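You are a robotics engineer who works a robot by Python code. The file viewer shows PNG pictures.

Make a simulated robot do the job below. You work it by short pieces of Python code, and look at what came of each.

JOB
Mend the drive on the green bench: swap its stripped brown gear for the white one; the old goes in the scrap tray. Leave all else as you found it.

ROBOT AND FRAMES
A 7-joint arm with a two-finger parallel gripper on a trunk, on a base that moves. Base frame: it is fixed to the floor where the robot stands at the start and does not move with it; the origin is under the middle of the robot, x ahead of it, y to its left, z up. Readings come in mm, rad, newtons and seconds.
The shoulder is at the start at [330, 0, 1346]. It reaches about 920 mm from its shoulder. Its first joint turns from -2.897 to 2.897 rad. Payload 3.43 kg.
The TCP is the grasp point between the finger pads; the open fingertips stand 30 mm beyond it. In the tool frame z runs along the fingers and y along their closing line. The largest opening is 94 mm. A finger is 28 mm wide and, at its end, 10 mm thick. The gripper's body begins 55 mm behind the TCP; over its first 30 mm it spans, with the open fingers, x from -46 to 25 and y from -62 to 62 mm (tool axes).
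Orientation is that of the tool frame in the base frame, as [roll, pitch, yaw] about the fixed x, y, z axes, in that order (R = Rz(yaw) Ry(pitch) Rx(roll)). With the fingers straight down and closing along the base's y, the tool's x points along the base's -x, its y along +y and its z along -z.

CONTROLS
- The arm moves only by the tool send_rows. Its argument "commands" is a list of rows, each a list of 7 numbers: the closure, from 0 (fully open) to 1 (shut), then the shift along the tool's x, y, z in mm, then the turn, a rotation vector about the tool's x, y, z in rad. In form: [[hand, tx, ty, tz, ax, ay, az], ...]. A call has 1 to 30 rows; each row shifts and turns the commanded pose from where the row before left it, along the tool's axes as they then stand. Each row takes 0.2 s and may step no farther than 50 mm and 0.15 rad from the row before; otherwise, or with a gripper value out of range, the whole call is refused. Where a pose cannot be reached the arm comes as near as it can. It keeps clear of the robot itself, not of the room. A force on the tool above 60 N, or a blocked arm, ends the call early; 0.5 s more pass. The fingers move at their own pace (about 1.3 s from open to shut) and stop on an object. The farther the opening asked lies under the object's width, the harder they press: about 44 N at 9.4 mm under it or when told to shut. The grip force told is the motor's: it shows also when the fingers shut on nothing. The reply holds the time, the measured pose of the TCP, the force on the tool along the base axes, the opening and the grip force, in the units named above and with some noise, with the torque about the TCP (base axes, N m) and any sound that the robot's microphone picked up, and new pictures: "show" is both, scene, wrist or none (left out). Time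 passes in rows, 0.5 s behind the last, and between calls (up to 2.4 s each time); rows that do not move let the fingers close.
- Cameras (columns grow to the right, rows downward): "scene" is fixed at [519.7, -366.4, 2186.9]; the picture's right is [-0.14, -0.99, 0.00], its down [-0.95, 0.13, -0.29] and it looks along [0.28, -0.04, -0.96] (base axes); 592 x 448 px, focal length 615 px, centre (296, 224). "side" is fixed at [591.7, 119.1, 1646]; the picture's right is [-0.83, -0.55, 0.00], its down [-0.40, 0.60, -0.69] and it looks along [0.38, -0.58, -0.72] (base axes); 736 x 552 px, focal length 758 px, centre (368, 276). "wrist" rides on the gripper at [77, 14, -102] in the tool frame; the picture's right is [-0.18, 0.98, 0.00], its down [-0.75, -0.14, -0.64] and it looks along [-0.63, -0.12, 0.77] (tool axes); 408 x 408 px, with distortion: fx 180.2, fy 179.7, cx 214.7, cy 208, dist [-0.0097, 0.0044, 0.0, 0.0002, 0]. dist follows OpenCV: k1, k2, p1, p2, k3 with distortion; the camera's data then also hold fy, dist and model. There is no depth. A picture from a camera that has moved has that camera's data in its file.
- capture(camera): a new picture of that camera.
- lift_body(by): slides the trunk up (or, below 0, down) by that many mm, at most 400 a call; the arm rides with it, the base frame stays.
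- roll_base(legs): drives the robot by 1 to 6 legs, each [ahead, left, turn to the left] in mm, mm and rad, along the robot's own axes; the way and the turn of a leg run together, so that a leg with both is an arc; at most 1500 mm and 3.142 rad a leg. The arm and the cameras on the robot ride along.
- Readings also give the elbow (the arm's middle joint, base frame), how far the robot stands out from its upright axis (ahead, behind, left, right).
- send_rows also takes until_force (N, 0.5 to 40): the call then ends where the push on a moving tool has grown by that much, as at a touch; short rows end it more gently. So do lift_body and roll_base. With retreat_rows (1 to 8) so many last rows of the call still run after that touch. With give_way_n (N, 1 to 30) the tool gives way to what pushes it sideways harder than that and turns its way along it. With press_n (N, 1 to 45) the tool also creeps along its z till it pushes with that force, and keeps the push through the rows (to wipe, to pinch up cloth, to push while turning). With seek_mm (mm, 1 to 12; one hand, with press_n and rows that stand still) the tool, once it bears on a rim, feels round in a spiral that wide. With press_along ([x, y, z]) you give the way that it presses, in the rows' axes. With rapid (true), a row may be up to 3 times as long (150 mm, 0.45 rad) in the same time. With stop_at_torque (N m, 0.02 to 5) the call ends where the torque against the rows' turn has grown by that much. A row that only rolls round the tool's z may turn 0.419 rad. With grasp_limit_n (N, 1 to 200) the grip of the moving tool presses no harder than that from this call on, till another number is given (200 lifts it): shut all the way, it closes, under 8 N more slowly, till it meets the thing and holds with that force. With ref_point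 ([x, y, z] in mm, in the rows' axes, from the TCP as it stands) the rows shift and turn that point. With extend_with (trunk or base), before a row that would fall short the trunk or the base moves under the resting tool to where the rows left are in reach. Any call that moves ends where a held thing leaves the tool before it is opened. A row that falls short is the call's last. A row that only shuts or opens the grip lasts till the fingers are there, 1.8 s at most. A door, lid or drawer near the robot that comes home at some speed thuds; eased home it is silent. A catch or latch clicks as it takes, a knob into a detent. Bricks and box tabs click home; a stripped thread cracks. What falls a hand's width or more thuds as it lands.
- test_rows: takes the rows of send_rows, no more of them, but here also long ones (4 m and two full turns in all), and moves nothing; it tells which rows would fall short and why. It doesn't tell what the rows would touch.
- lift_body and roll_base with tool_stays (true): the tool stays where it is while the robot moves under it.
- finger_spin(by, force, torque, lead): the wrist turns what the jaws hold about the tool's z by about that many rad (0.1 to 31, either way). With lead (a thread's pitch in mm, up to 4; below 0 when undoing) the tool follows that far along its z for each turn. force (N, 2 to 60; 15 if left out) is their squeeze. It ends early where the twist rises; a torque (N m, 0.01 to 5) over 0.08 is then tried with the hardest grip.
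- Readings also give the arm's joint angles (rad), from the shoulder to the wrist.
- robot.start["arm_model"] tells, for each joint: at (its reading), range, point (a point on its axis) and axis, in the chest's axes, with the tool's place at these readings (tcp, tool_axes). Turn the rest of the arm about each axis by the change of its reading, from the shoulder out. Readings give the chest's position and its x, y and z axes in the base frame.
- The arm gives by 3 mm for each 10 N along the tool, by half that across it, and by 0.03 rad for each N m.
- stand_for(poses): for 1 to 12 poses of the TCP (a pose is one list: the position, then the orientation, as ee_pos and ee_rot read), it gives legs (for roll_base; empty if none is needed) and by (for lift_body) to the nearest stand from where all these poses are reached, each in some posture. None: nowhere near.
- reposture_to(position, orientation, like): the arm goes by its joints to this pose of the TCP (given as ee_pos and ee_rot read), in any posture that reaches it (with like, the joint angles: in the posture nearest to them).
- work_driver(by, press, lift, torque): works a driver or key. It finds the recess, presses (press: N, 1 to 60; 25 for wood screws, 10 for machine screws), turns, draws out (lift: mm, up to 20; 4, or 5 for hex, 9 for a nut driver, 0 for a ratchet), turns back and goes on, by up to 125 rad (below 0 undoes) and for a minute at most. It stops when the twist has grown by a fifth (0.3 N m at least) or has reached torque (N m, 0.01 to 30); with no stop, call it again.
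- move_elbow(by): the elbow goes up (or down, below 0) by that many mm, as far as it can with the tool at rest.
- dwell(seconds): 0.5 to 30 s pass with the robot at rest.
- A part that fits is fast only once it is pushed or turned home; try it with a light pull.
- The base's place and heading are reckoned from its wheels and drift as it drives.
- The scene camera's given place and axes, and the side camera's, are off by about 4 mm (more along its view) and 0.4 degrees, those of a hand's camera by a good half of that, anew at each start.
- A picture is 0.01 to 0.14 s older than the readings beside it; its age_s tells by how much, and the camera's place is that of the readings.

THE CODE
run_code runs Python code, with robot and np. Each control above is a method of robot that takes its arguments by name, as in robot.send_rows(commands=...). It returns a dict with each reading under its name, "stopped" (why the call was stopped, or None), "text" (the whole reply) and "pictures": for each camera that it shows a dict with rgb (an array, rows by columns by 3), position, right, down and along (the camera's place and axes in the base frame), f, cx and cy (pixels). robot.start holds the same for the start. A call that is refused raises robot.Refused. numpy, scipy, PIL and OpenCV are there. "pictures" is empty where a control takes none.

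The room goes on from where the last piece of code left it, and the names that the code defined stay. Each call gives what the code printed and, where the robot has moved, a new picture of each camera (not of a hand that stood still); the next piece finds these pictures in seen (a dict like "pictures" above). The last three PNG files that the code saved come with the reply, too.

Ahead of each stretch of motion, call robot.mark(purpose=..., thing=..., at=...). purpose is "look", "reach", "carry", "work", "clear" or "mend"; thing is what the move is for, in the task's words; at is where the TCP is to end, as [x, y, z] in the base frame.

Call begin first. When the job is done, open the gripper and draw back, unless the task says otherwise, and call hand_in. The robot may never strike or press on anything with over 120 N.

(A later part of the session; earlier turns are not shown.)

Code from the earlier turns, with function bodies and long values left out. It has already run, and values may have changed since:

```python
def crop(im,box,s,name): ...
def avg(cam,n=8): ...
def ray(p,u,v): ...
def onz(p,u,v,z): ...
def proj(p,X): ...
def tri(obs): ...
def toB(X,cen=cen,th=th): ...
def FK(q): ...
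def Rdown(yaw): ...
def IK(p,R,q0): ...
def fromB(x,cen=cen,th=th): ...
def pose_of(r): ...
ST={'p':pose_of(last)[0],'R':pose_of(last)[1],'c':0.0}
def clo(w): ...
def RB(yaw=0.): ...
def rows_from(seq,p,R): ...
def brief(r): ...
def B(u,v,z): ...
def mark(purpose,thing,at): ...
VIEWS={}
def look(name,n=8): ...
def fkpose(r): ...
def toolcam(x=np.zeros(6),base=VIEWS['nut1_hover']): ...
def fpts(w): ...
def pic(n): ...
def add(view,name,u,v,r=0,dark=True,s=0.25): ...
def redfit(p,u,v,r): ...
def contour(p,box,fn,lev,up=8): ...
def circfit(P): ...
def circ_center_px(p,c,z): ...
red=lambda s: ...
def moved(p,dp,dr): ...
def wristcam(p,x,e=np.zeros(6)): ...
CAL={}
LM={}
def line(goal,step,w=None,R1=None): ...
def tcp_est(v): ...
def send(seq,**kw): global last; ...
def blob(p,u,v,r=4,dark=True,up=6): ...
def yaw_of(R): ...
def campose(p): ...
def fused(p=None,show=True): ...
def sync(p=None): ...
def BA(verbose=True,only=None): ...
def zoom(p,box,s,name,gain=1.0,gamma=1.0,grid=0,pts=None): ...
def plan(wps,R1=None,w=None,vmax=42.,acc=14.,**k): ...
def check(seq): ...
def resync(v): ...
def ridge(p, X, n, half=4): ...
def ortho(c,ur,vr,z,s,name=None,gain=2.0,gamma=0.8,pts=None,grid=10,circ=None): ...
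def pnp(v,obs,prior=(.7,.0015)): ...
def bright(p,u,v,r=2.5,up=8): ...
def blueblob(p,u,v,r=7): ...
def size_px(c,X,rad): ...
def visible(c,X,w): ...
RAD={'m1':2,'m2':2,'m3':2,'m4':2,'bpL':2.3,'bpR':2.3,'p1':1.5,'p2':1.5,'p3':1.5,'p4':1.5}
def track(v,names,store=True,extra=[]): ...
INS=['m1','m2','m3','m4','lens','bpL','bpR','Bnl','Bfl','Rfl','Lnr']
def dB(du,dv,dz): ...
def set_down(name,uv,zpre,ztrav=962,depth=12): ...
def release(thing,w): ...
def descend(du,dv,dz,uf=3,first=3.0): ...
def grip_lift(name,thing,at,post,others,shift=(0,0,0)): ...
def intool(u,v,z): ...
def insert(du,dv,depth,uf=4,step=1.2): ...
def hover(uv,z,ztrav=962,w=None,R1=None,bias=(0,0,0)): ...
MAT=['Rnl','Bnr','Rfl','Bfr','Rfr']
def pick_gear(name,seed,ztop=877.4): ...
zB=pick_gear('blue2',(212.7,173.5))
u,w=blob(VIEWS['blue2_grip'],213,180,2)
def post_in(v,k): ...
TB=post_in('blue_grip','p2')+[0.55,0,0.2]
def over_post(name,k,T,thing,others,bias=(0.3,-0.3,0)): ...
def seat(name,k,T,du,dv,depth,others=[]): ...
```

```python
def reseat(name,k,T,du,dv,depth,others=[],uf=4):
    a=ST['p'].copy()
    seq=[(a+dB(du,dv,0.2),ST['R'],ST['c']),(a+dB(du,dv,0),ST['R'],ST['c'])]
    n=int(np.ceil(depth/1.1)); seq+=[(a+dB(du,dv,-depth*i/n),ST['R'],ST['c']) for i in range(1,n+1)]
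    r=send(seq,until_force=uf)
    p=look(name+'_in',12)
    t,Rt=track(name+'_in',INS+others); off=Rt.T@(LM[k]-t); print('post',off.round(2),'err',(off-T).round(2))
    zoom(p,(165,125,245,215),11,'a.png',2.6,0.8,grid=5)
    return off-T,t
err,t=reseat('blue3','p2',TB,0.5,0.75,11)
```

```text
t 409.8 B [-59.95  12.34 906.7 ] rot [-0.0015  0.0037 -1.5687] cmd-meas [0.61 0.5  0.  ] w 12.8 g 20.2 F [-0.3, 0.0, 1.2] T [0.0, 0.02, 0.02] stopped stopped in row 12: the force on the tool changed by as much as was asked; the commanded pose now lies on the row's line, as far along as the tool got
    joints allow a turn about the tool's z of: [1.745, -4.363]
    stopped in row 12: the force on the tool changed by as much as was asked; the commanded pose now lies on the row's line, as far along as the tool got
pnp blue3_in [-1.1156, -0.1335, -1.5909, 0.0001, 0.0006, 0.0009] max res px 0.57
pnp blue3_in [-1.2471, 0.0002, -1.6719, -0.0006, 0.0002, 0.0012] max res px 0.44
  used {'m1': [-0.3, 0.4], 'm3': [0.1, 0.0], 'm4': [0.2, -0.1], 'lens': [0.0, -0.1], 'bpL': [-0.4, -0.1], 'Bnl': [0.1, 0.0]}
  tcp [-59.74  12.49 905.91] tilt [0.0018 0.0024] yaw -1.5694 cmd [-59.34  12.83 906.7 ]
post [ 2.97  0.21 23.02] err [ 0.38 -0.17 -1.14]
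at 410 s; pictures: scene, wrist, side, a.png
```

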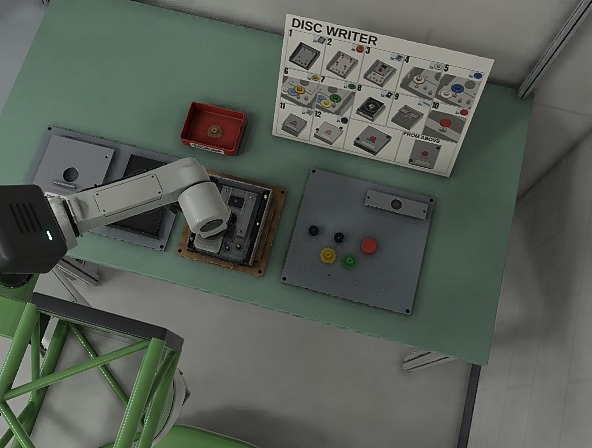

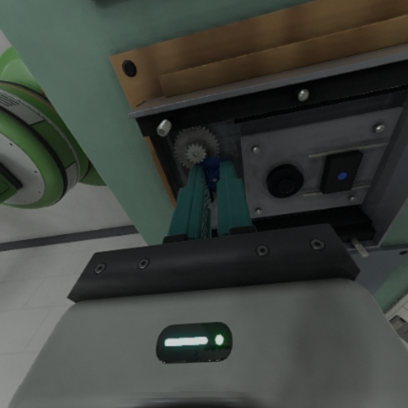

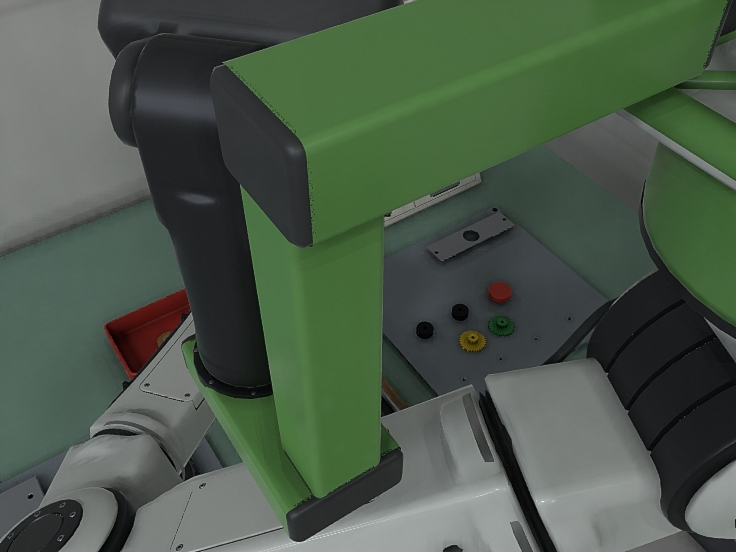

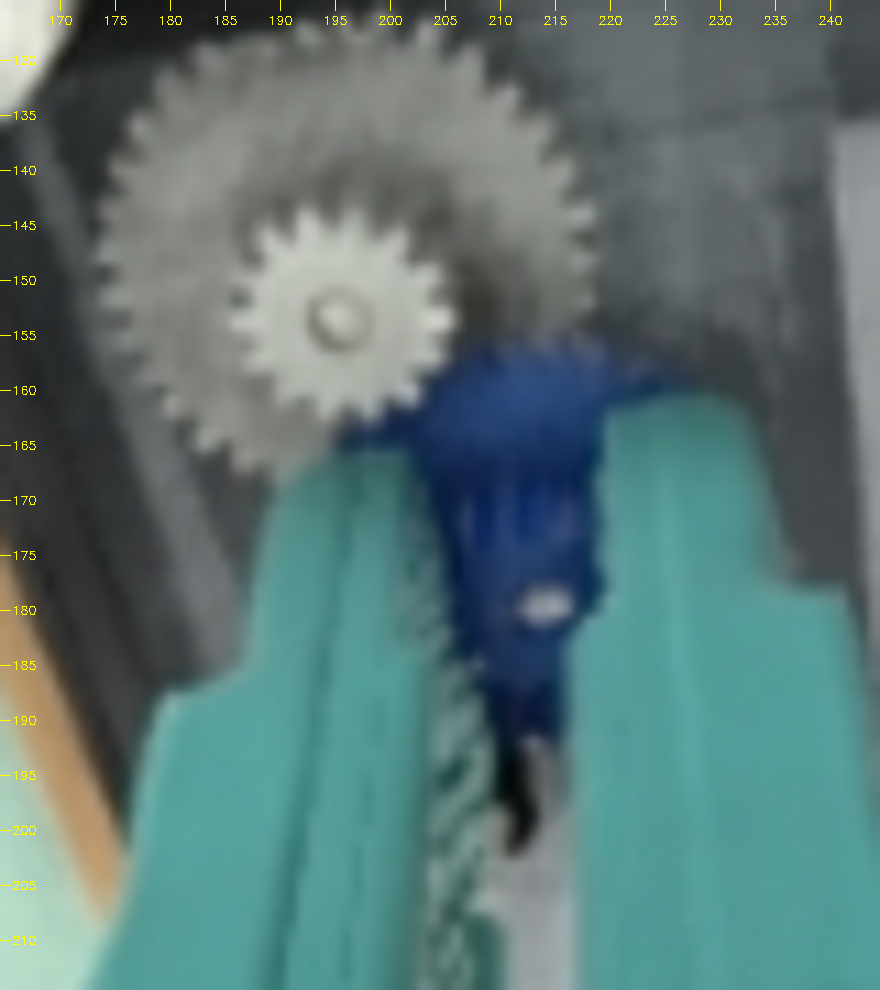

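```python
ST['p'][2]=906.5
release('blue gear',18.5)
g=toB(LM['gY'])
mark('reach','yellow gear',B(g[0],g[1]-2.3,901))
hover((g[0],g[1]-2.8),912,w=23,bias=(0.8,0,0))
p=look('yel2_low',12); fused(p)
c=wristcam(p,CAL['w'])
zoom(p,(165,135,245,215),11,'b.png',2.0,0.8,grid=5,pts=proj(c,[LM[k] for k in LM])-.5)
```

```text
t 410.6 B [-60.89  13.03 906.4 ] rot [-0.0015  0.0037 -1.5687] cmd-meas [ 1.55 -0.19  0.1 ] w 18.6 g 0.2 F [1.4, -0.8, 1.1] T [-0.01, 0.0, 0.0] stopped None
    mean force: [0.55, -0.42, 0.66]
    joints allow a turn about the tool's z of: [1.745, -4.363]
12 every row is in reach
t 413.3 B [ -26.65 -227.39  914.  ] rot [-0.0007  0.0016 -1.5687] cmd-meas [ 1.57  0.11 -2.  ] w 22.7 g 0.0 F [0.4, -0.2, -0.1] T [0.04, 0.01, 0.0] stopped None
    joints allow a turn about the tool's z of: [2.793, -3.84]
   cam [ -25.94 -228.25  913.86] [-0.0014  0.0015 -0.    ] yaw -1.5691
   ee [ -26.65 -227.39  914.  ] [0.0006 0.0015 0.0005] yaw -1.5691
   fk [ -27.48 -227.25  913.58] [0.0014 0.002  0.0009] yaw -1.5691
   cmd [ -25.07 -227.29  912.  ] [ 0.     -0.      0.0023] yaw -1.5691
at 413 s; pictures: scene, wrist, side, b.png
```

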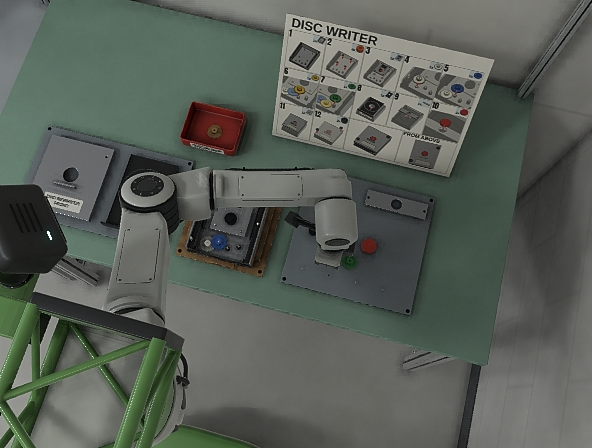

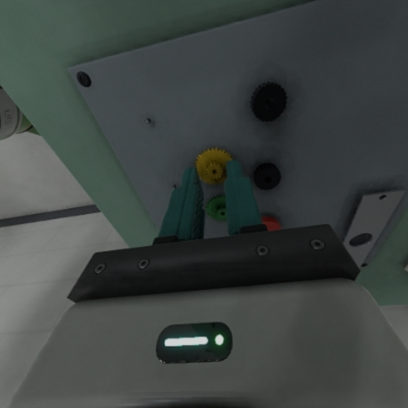

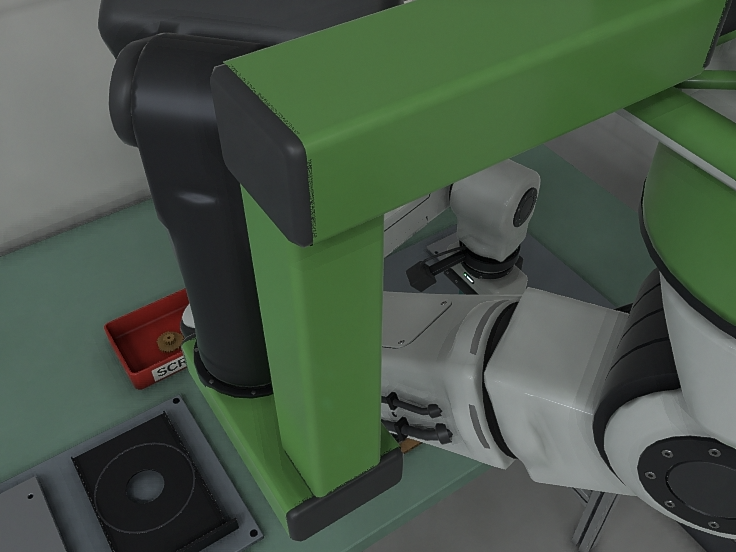

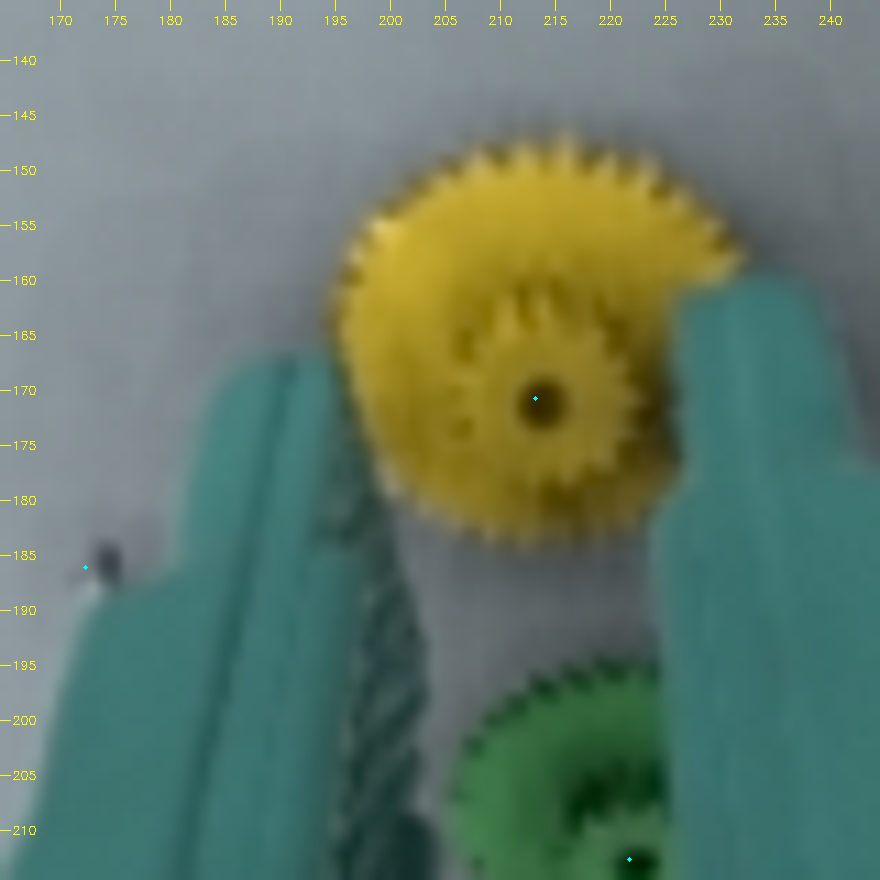

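```python
zY=pick_gear('yel2',(213.7,171.2)); print(zY)
for v in('yel2_grip','yel_down','yel_lift'):
    u,w=blob(VIEWS[v],213.2,179.8,2); print(v,u,w,intool(u,w,24.3))
zoom(VIEWS['yel_down'],(190,145,235,200),18,'b.png',3.5,0.8,grid=5)
```

```text
pnp yel2_low [0.198, 0.4048, -0.0016, 0.0003, -0.0001, -0.0002] max res px 0.03
pnp yel2_low [0.1981, 0.4066, -0.0012, 0.0003, -0.0001, -0.0002] max res px 0.03
  used {'Rnl': [-0.0, -0.0]}
  tcp [ -25.93 -227.76  913.83] tilt [-0.0011  0.0013] yaw -1.5693 cmd [ -25.07 -227.29  912.  ]
bore 213.86 171.35 [ -25.36 -224.69  877.4 ] [ 3.13  0.6  36.43]
t 415.6 B [ -25.62 -226.74  901.1 ] rot [-0.0007  0.0016 -1.5687] cmd-meas [1.15 0.28 0.  ] w 22.7 g 0.0 F [-0.8, -0.6, 2.4] T [0.03, -0.07, 0.03] stopped stopped in row 7: the force on the tool changed by as much as was asked; the commanded pose now lies on the row's line, as far along as the tool got
    joints allow a turn about the tool's z of: [2.793, -4.014]
    stopped in row 7: the force on the tool changed by as much as was asked; the commanded pose now lies on the row's line, as far along as the tool got
t 417.0 B [ -28.6  -226.37  902.  ] rot [-0.0015  0.0037 -1.5687] cmd-meas [ 4.13 -0.09 -0.1 ] w 12.8 g 21.4 F [0.6, -0.4, 1.6] T [0.0, 0.01, -0.01] stopped None
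    joints allow a turn about the tool's z of: [2.793, -3.84]
   blob off 71.6 80.8 72.7 82.9
   blob off 71.6 80.8 72.7 82.9
  used {}
  tcp [ -25.41 -227.83  900.65] tilt [0.0021 0.002 ] yaw -1.5674 cmd [ -24.47 -226.46  901.9 ]
   cam [ -25.41 -227.83  900.65] [ 0.0021  0.002  -0.    ] yaw -1.5674
   ee [ -28.6  -226.37  902.  ] [ 0.0014  0.0033 -0.0012] yaw -1.5674
   fk [ -26.53 -226.04  901.49] [ 0.0029  0.002  -0.    ] yaw -1.5674
   cmd [ -24.47 -226.46  901.9 ] [ 0.     -0.      0.0006] yaw -1.5674
23.252384821033957
yel2_grip 212.84503546099293 180.26205673758867 [ 1.7689803  -0.46029806 24.3       ]
   blob off 213.2 179.8 212.5 182.0
yel_down 213.2 179.8 [ 2.14413664 -0.09379254 24.3       ]
yel_lift 213.33769931662871 180.5142369020501 [ 1.46050115 -0.11076407 24.3       ]
at 417 s; pictures: scene, wrist, side, a.png, b.png
```

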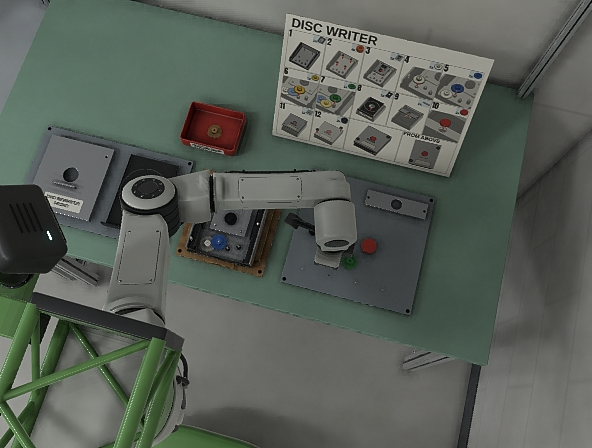

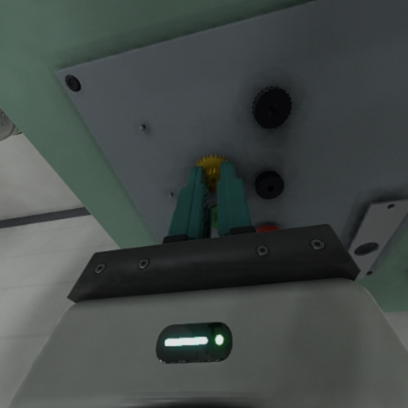

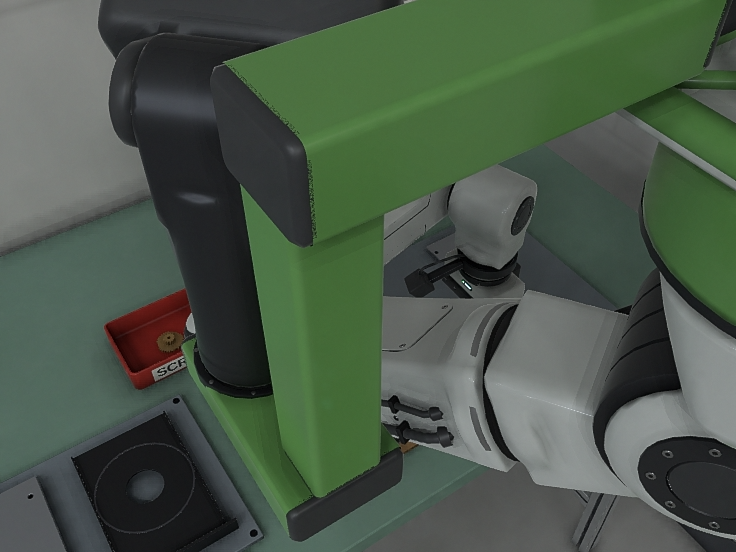

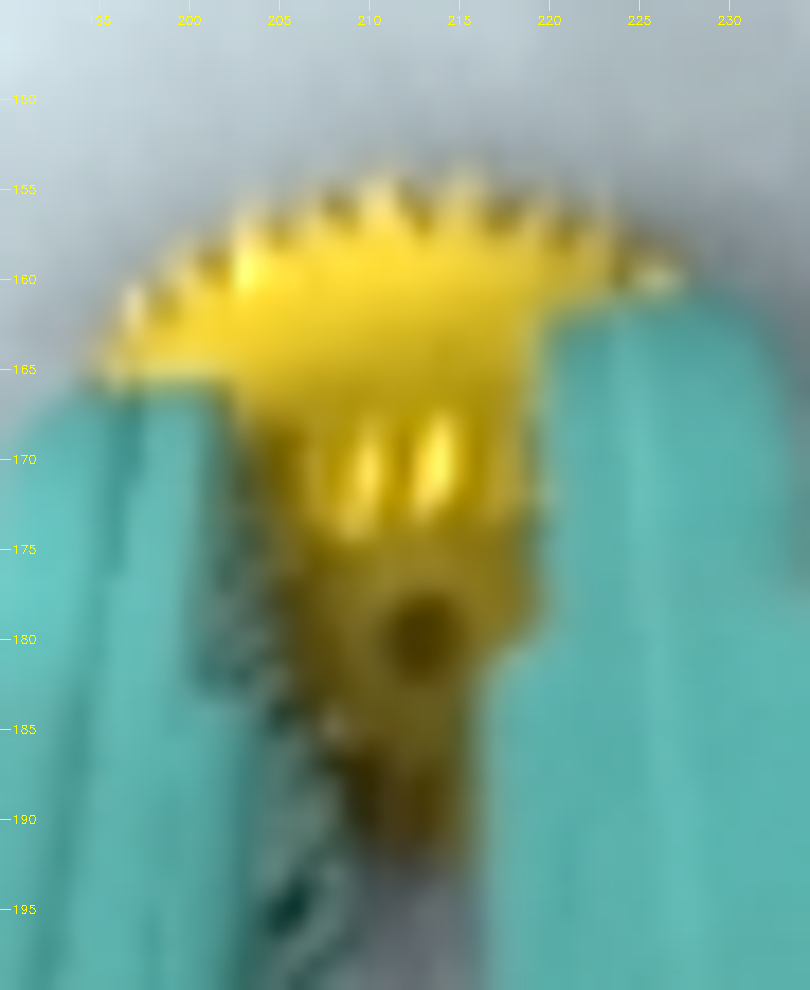

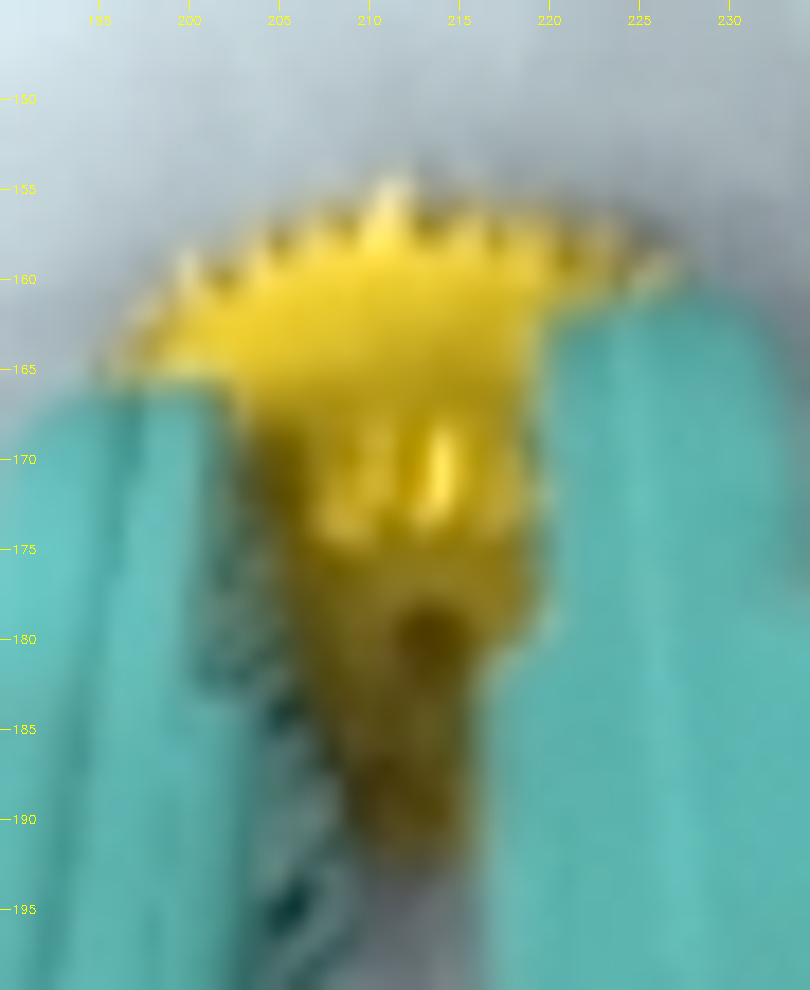

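```python
print(ST, toB(ST['p']))
```

```text
{'p': array([ 829.66802466, -478.28236747,  901.9       ]), 'R': array([[ 0.38382504,  0.92340583,  0.        ],
       [ 0.92340583, -0.38382504, -0.        ],
       [ 0.        , -0.        , -1.        ]]), 'c': 1.0} [ -24.47139711 -226.45630112  901.9       ]
at 417 s; pictures: none, as the robot has not moved
```

```python
TY=np.array([2.8,0.05,24.0])
err=over_post('yel2','p3',TY,'yellow gear',['p2'])
```

```text
13 every row is in reach
t 420.1 B [-70.56 -10.67 925.  ] rot [-0.0015  0.0037 -1.5687] cmd-meas [ 1.65  0.45 -0.78] w 12.8 g 21.9 F [1.0, 1.1, 0.4] T [-0.04, -0.01, -0.02] stopped None
    joints allow a turn about the tool's z of: [1.745, -4.189]
pnp yel2_near [-0.4797, 0.4137, -0.8946, 0.0003, 0.0003, 0.0004] max res px 0.9
pnp yel2_near [-0.4996, 0.4058, -0.8944, 0.0003, 0.0002, 0.0004] max res px 0.75
  used {'m1': [-0.5, 0.3], 'm2': [0.3, -0.2], 'm3': [0.2, -0.1], 'm4': [-0.7, -0.3], 'lens': [0.2, 0.0], 'bpL': [-0.2, -0.1], 'bpR': [-0.0, 0.1], 'Bnl': [0.1, -0.0], 'p2': [-0.2, 0.3]}
  tcp [-69.49 -11.94 922.59] tilt [0.0009 0.0034] yaw -1.568 cmd [-68.91 -10.23 924.22]
post [ 4.83  0.47 36.37] err [ 2.03  0.42 12.37]
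at 420 s; pictures: scene, wrist, side, a.png
```

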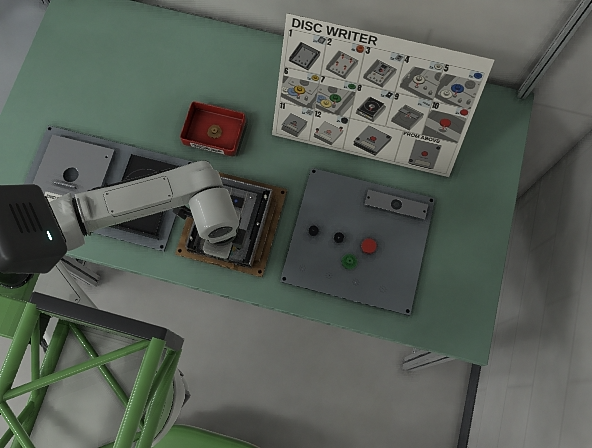

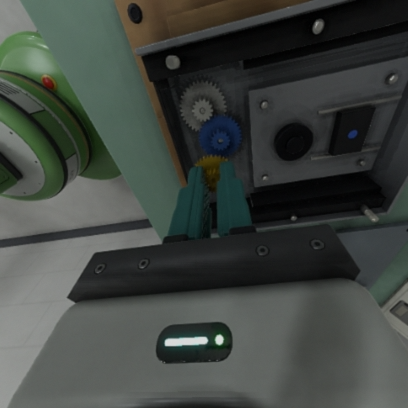

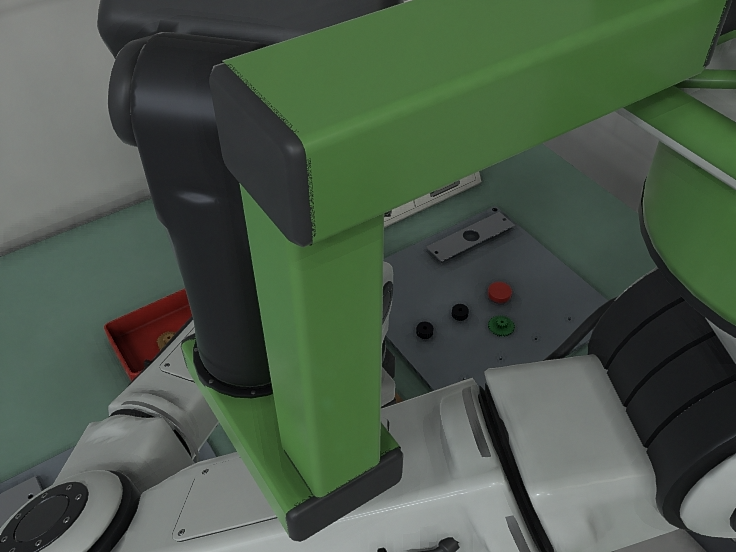

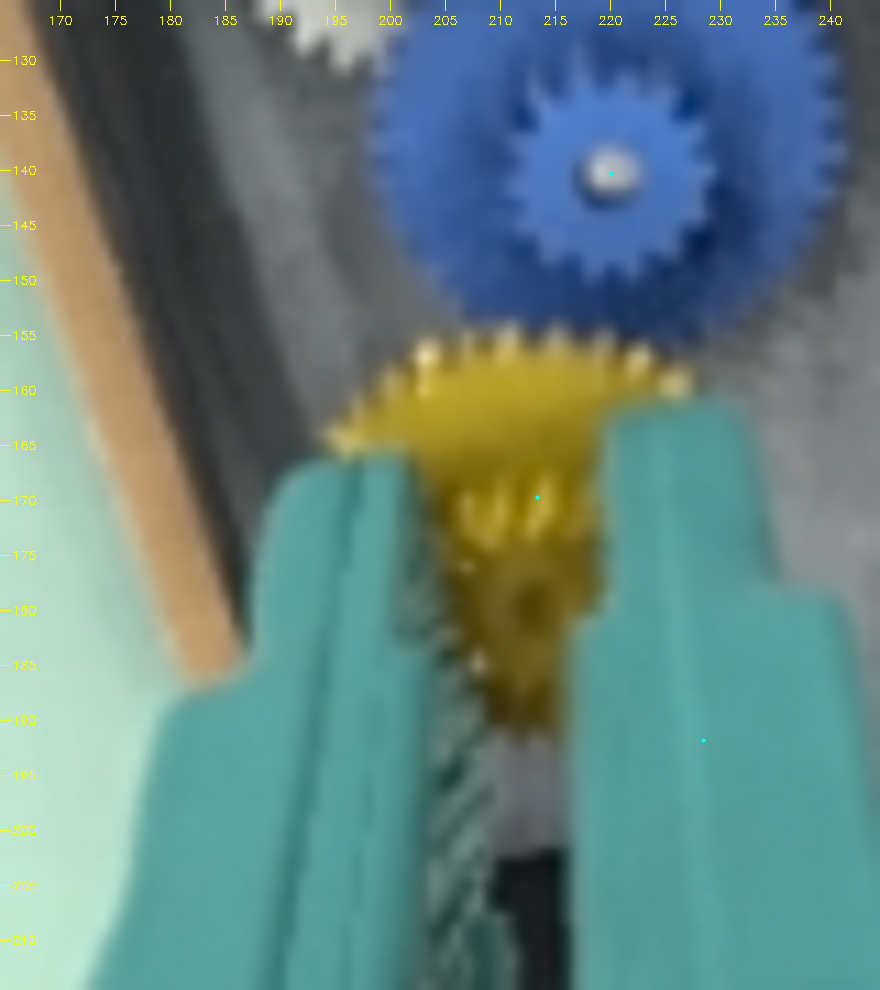

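```python
mark('work','yellow gear',B(-69.2,-9.9,910.2))
err,t=seat('yel2','p3',TY,0.1,1.2,2.8,['p2'])
```

```text
t 421.2 B [-70.1   -8.42 921.3 ] rot [-0.0015  0.0037 -1.5687] cmd-meas [ 1.29 -0.61  0.12] w 12.8 g 21.9 F [0.3, 0.1, 0.5] T [-0.01, -0.02, 0.03] stopped None
    joints allow a turn about the tool's z of: [1.745, -4.189]
   blob off 138.2 18.1 136.3 16.8
pnp yel2_in [0.1042, -0.5754, -0.9987, 0.001, 0.0004, 0.0002] max res px 0.87
pnp yel2_in [0.1714, -0.6003, -1.359, 0.0002, -0.0001, -0.0001] max res px 0.85
  used {'m1': [-0.4, 0.5], 'm2': [0.3, -0.3], 'm3': [0.1, -0.1], 'm4': [-0.9, -0.5], 'lens': [0.2, 0.1], 'bpL': [0.1, -0.1], 'bpR': [-0.0, 0.1], 'Bnl': [0.2, -0.0], 'p2': [-0.3, 0.2]}
  tcp [-70.55  -9.9  919.8 ] tilt [0.0006 0.0026] yaw -1.5686 cmd [-68.81  -9.03 921.42]
post [ 2.79  1.49 33.58] err [-0.01  1.44  9.58]
at 421 s; pictures: scene, wrist, side, a.png
```

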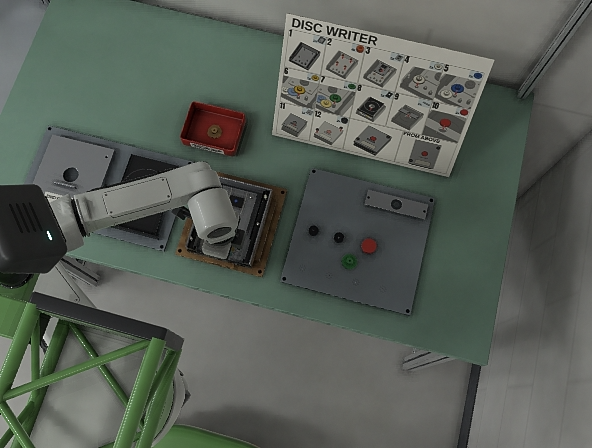

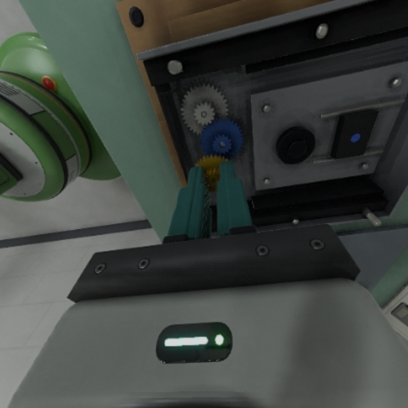

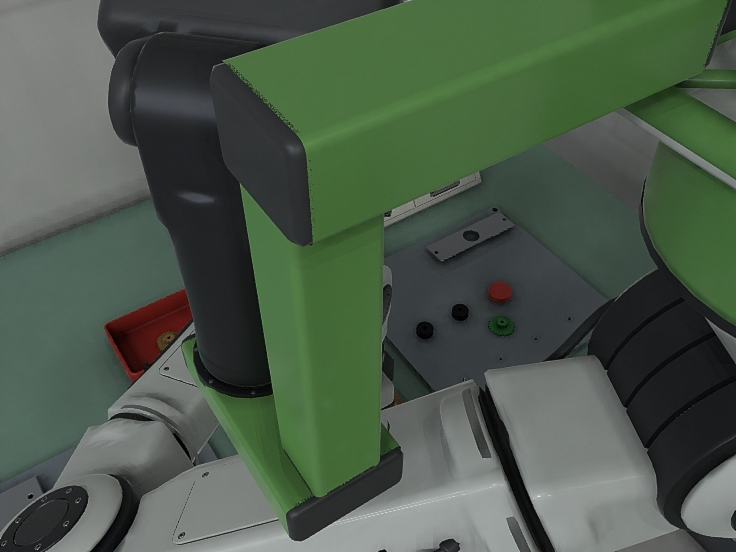

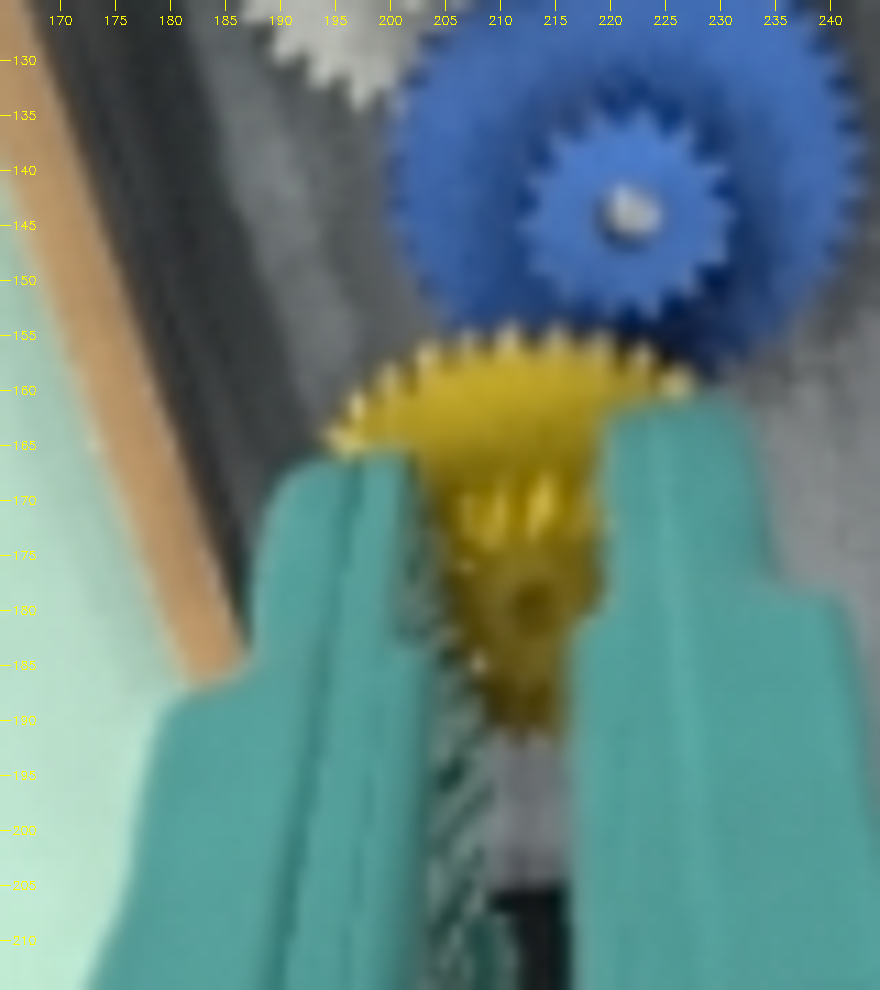

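```python
err,t=reseat('yel2','p3',TY,1.4,0.0,11.5,['p2'])
```

```text
t 424.4 B [-68.57  -9.73 911.2 ] rot [-0.0015  0.0037 -1.5687] cmd-meas [1.16 0.7  0.  ] w 12.8 g 21.7 F [-1.6, -1.0, 1.3] T [-0.03, 0.04, 0.02] stopped stopped in row 13: the force on the tool changed by as much as was asked; the commanded pose now lies on the row's line, as far along as the tool got
    joints allow a turn about the tool's z of: [1.92, -4.189]
    stopped in row 13: the force on the tool changed by as much as was asked; the commanded pose now lies on the row's line, as far along as the tool got
   blob off 127.1 10.6 126.8 13.8
pnp yel2_in [0.7754, 0.8555, 0.4419, 0.0001, -0.001, 0.0003] max res px 0.35
pnp yel2_in [0.8657, 0.9301, 0.1299, -0.0011, -0.0013, -0.0001] max res px 0.4
  used {'m1': [-0.4, 0.1], 'm2': [-0.2, -0.2], 'm4': [0.0, 0.2], 'lens': [0.1, 0.1], 'bpL': [-0.1, -0.4], 'Bnl': [0.2, -0.0], 'p2': [-0.1, 0.1]}
  tcp [-68.61 -10.19 909.4 ] tilt [0.0022 0.0029] yaw -1.5684 cmd [-67.41  -9.03 911.2 ]
post [ 3.04 -0.46 23.19] err [ 0.24 -0.51 -0.81]
at 424 s; pictures: scene, wrist, side, a.png
```

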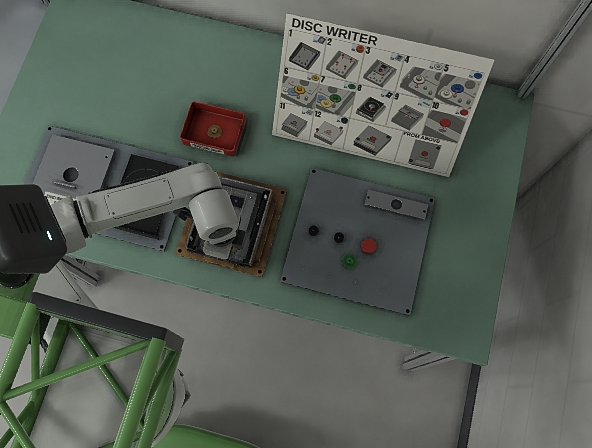

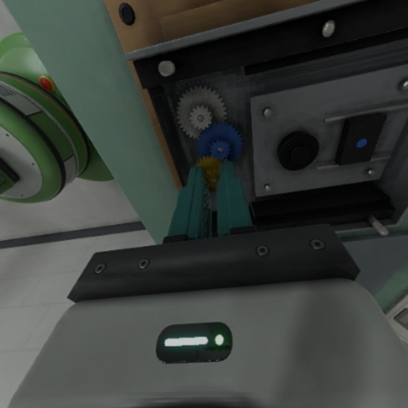

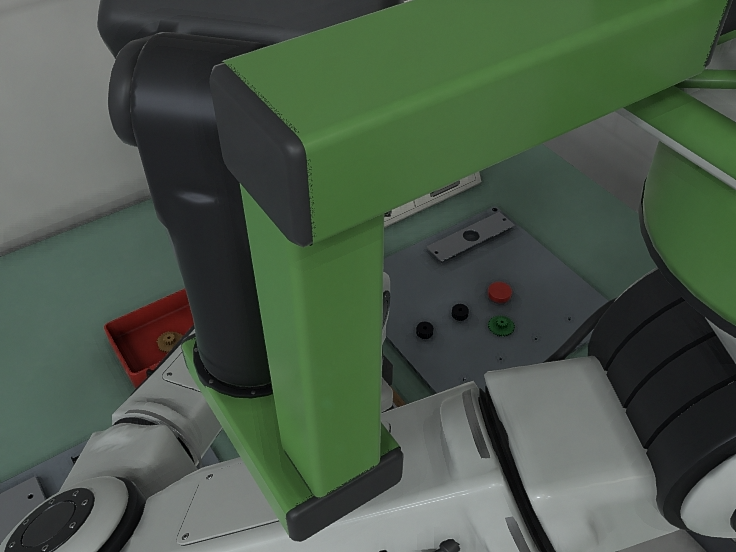

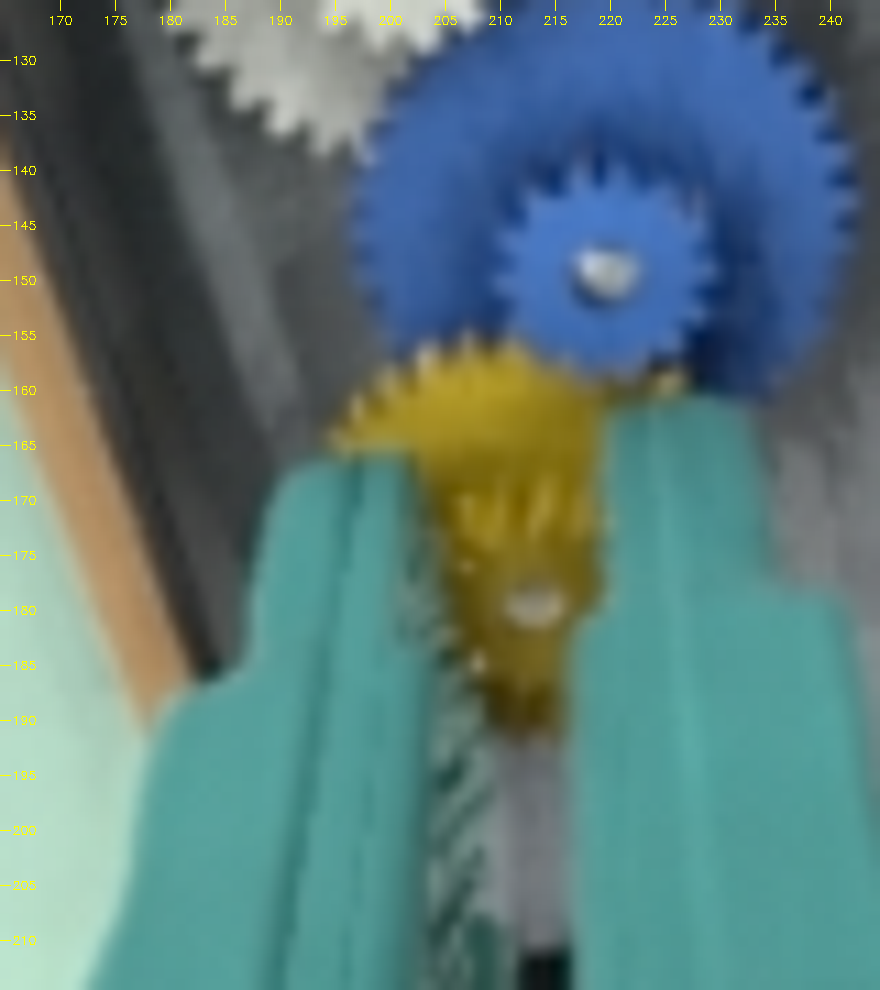

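```python
ST['p']=ST['p']+dB(-0.6,-0.6,0); ST['p'][2]=t[2]+0.8
release('yellow gear',18.5)
g=toB(LM['gG']); print(g)
mark('reach','green gear',B(g[0],g[1]-2.3,901.5))
hover((g[0],g[1]-2.8),912,w=23,bias=(0.8,0,0))
p=look('green2_low',12)
t,Rt=track('green2_low',MAT)
q=proj(CAL['C']['green2_low'],LM['gG'])-.5; print(q)
zoom(p,(185,140,245,205),14,'a.png',3.0,0.8,grid=5,pts=q)
```

```text
t 425.4 B [-68.01  -7.97 909.8 ] rot [-0.0015  0.0037 -1.5687] cmd-meas [ 0.   -1.65  0.4 ] w 18.4 g 0.0 F [-0.2, 0.1, -0.4] T [0.01, -0.03, 0.0] stopped None
    mean force: [-0.81, -0.49, 0.39]
    joints allow a turn about the tool's z of: [1.92, -4.189]
[ -26.29020877 -273.65139004  877.3       ]
13 every row is in reach
t 428.6 B [ -28.23 -277.3   910.6 ] rot [-0.0015  0.0037 -1.5687] cmd-meas [2.74 0.85 1.4 ] w 22.6 g 0.0 F [0.2, 0.0, 0.3] T [0.01, 0.0, 0.02] stopped None
    joints allow a turn about the tool's z of: [2.793, -3.84]
  used {}
  tcp [ -27.11 -277.19  910.11] tilt [0.0003 0.0031] yaw -1.5685 cmd [ -25.49 -276.45  912.  ]
[214.12083216 172.9224184 ]
at 429 s; pictures: scene, wrist, side, a.png
```

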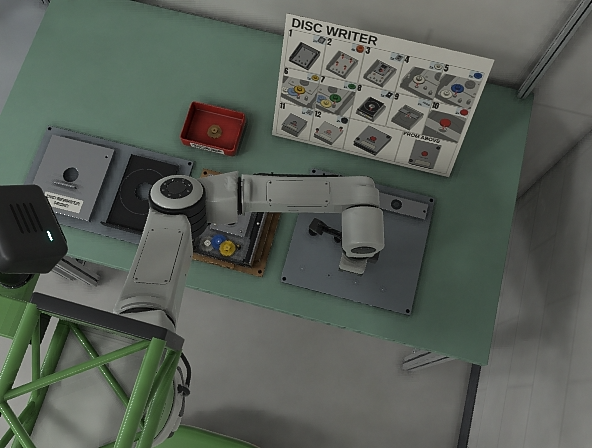

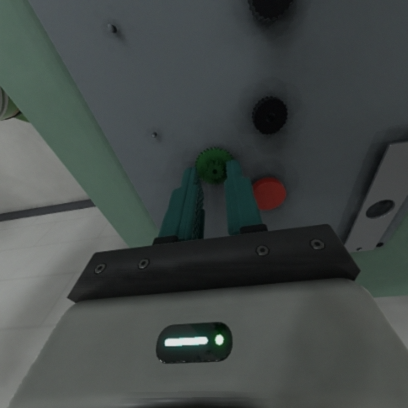

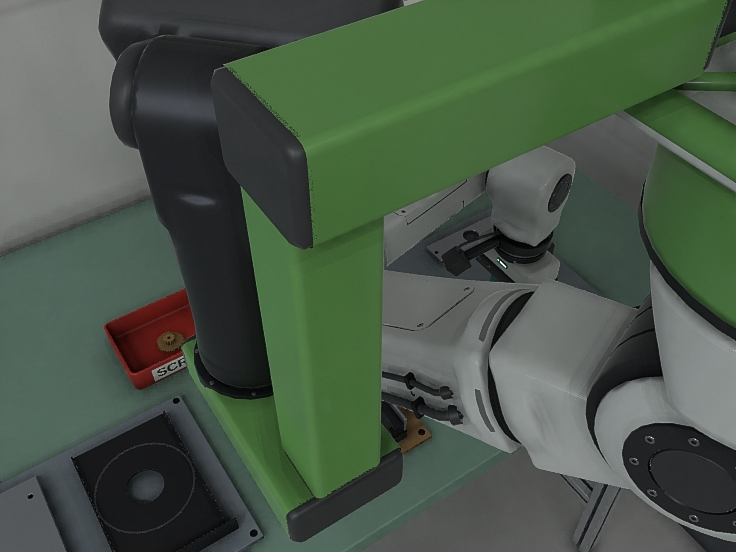

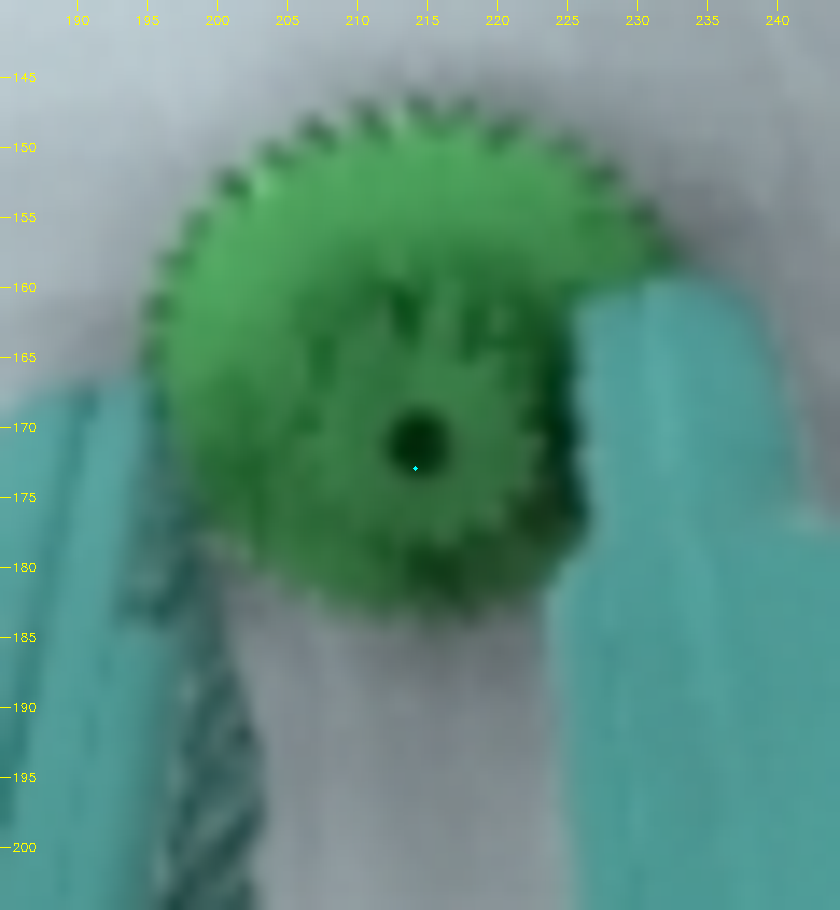

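```python
print(MAT, INS, RAD)
c=CAL['C']['green2_low']
for k in LM: 
    q=proj(c,LM[k])-.5
    if 0<q[0]<408 and 0<q[1]<260: print(k,toB(LM[k]).round(2),q.round(1))
print([v for v in VIEWS if 'green' in v or 'yel' in v])
zoom(p,(80,0,408,260),3,'a.png',2.5,0.8,grid=20,pts=proj(c,[LM[k] for k in LM])-.5)
zoom(VIEWS['green_down'],(80,0,408,260),3,'b.png',2.5,0.8,grid=20)
```

```text
['Rnl', 'Bnr', 'Rfl', 'Bfr', 'Rfr'] ['m1', 'm2', 'm3', 'm4', 'lens', 'bpL', 'bpR', 'Bnl', 'Bfl', 'Rfl', 'Lnr'] {'m1': 2, 'm2': 2, 'm3': 2, 'm4': 2, 'bpL': 2.3, 'bpR': 2.3, 'p1': 1.5, 'p2': 1.5, 'p3': 1.5, 'p4': 1.5}
Rfr [ 160.07 -418.75  867.49] [378.8 245.2]
white [  88.24 -226.05  877.52] [386.9  73.7]
pin1 [ -68.3  -176.63  870.64] [109.3  28.8]
pin2 [ -67.97 -236.52  871.52] [151.9 135.8]
gY [ -25.87 -224.49  877.3 ] [201.3 109.1]
gG [ -26.29 -273.65  877.3 ] [214.1 172.9]
n2 [  17.49 -238.89  880.  ] [267.8 120.3]
['green_hover', 'green_low', 'green_grip', 'green_grip2', 'green_lift', 'green_down', 'green_released', 'yel_low', 'yel_pre', 'yel_grip', 'yel_lift', 'yel_down', 'yel_released', 'yel2_low', 'yel2_grip', 'yel2_near', 'yel2_in', 'green2_low']
at 429 s; pictures: a.png, b.png
```

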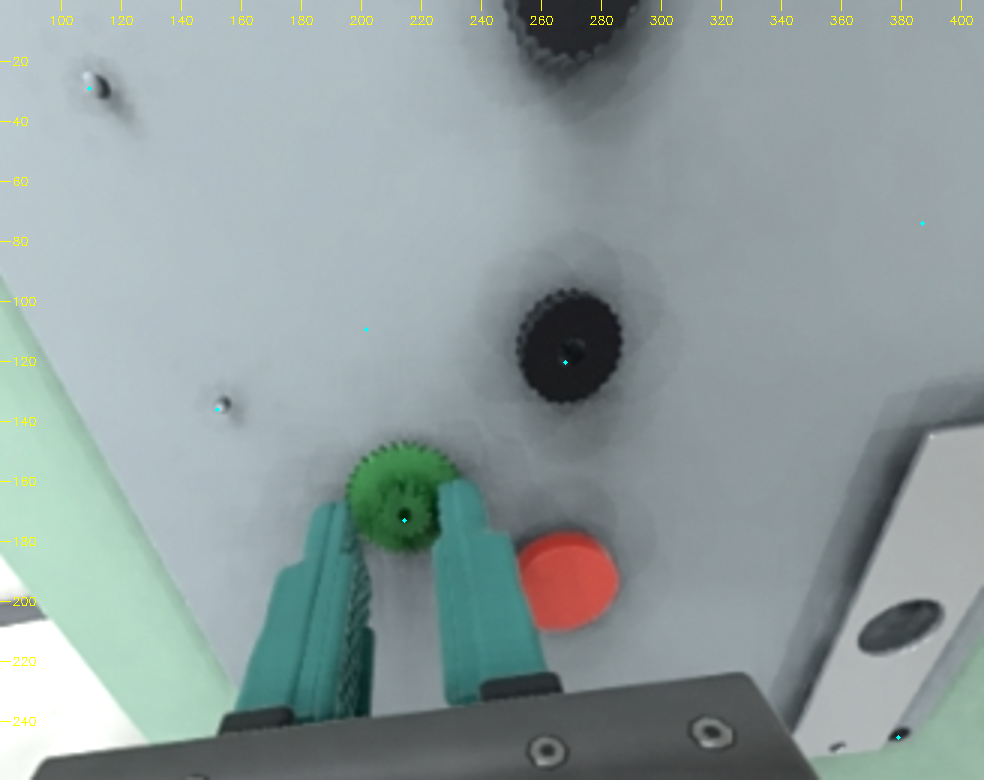

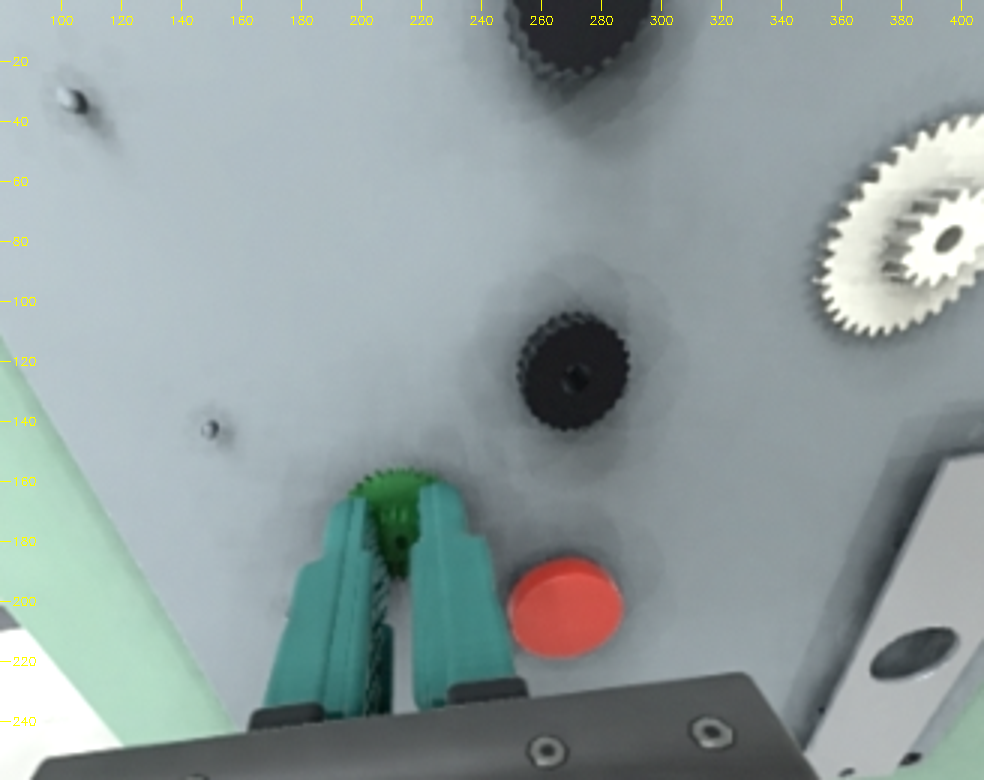

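```python
h=pick_gear('green2',(214.3,171.2)); print(h)
for v in ['green_grip2','green_down','green2_grip']:
    print(v, blob(VIEWS[v],212.9,180.3,3))
zoom(VIEWS['green_down'],(190,145,235,200),18,'b.png',3.5,0.8,grid=5)
```

```text
used {}
  tcp [ -27.11 -277.19  910.11] tilt [0.0003 0.0031] yaw -1.5685 cmd [ -25.49 -276.45  912.  ]
bore 214.41 171.32 [ -25.77 -272.16  877.4 ] [ 5.05  1.45 32.7 ]
t 430.2 B [ -26.53 -273.34  903.9 ] rot [-0.0015  0.0037 -1.5687] cmd-meas [ 2.49 -0.36 -0.6 ] w 22.6 g 0.0 F [-0.5, -0.6, -0.1] T [0.0, -0.01, 0.0] stopped None
    joints allow a turn about the tool's z of: [2.793, -3.84]
t 431.3 B [ -26.64 -273.6   904.1 ] rot [-0.0015  0.0037 -1.5687] cmd-meas [ 2.6 -0.1 -0.8] w 12.6 g 21.6 F [-0.6, 0.2, 0.6] T [-0.03, -0.01, -0.01] stopped None
    mean force: [-0.03, -0.02, 0.29]
    joints allow a turn about the tool's z of: [2.793, -3.84]
  used {}
  tcp [ -25.43 -274.63  902.91] tilt [0.0011 0.0041] yaw -1.571 cmd [ -24.04 -273.7   903.3 ]
   cam [ -25.43 -274.63  902.91] [ 0.0011  0.0041 -0.    ] yaw -1.571
   ee [ -26.64 -273.6   904.1 ] [0.0014 0.0033 0.0024] yaw -1.571
   fk [ -26.17 -272.21  905.11] [0.0004 0.004  0.0016] yaw -1.571
   cmd [ -24.04 -273.7   903.3 ] [ 0.     -0.      0.0042] yaw -1.571
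25.510594905651033
   blob off 212.9 180.3 214.9 181.5
green_grip2 (212.9, 180.3)
green_down (np.float64(213.1475171685156), np.float64(180.86701003697834))
green2_grip (np.float64(213.67916666666667), np.float64(180.09270833333332))
at 431 s; pictures: scene, wrist, side, a.png, b.png
```

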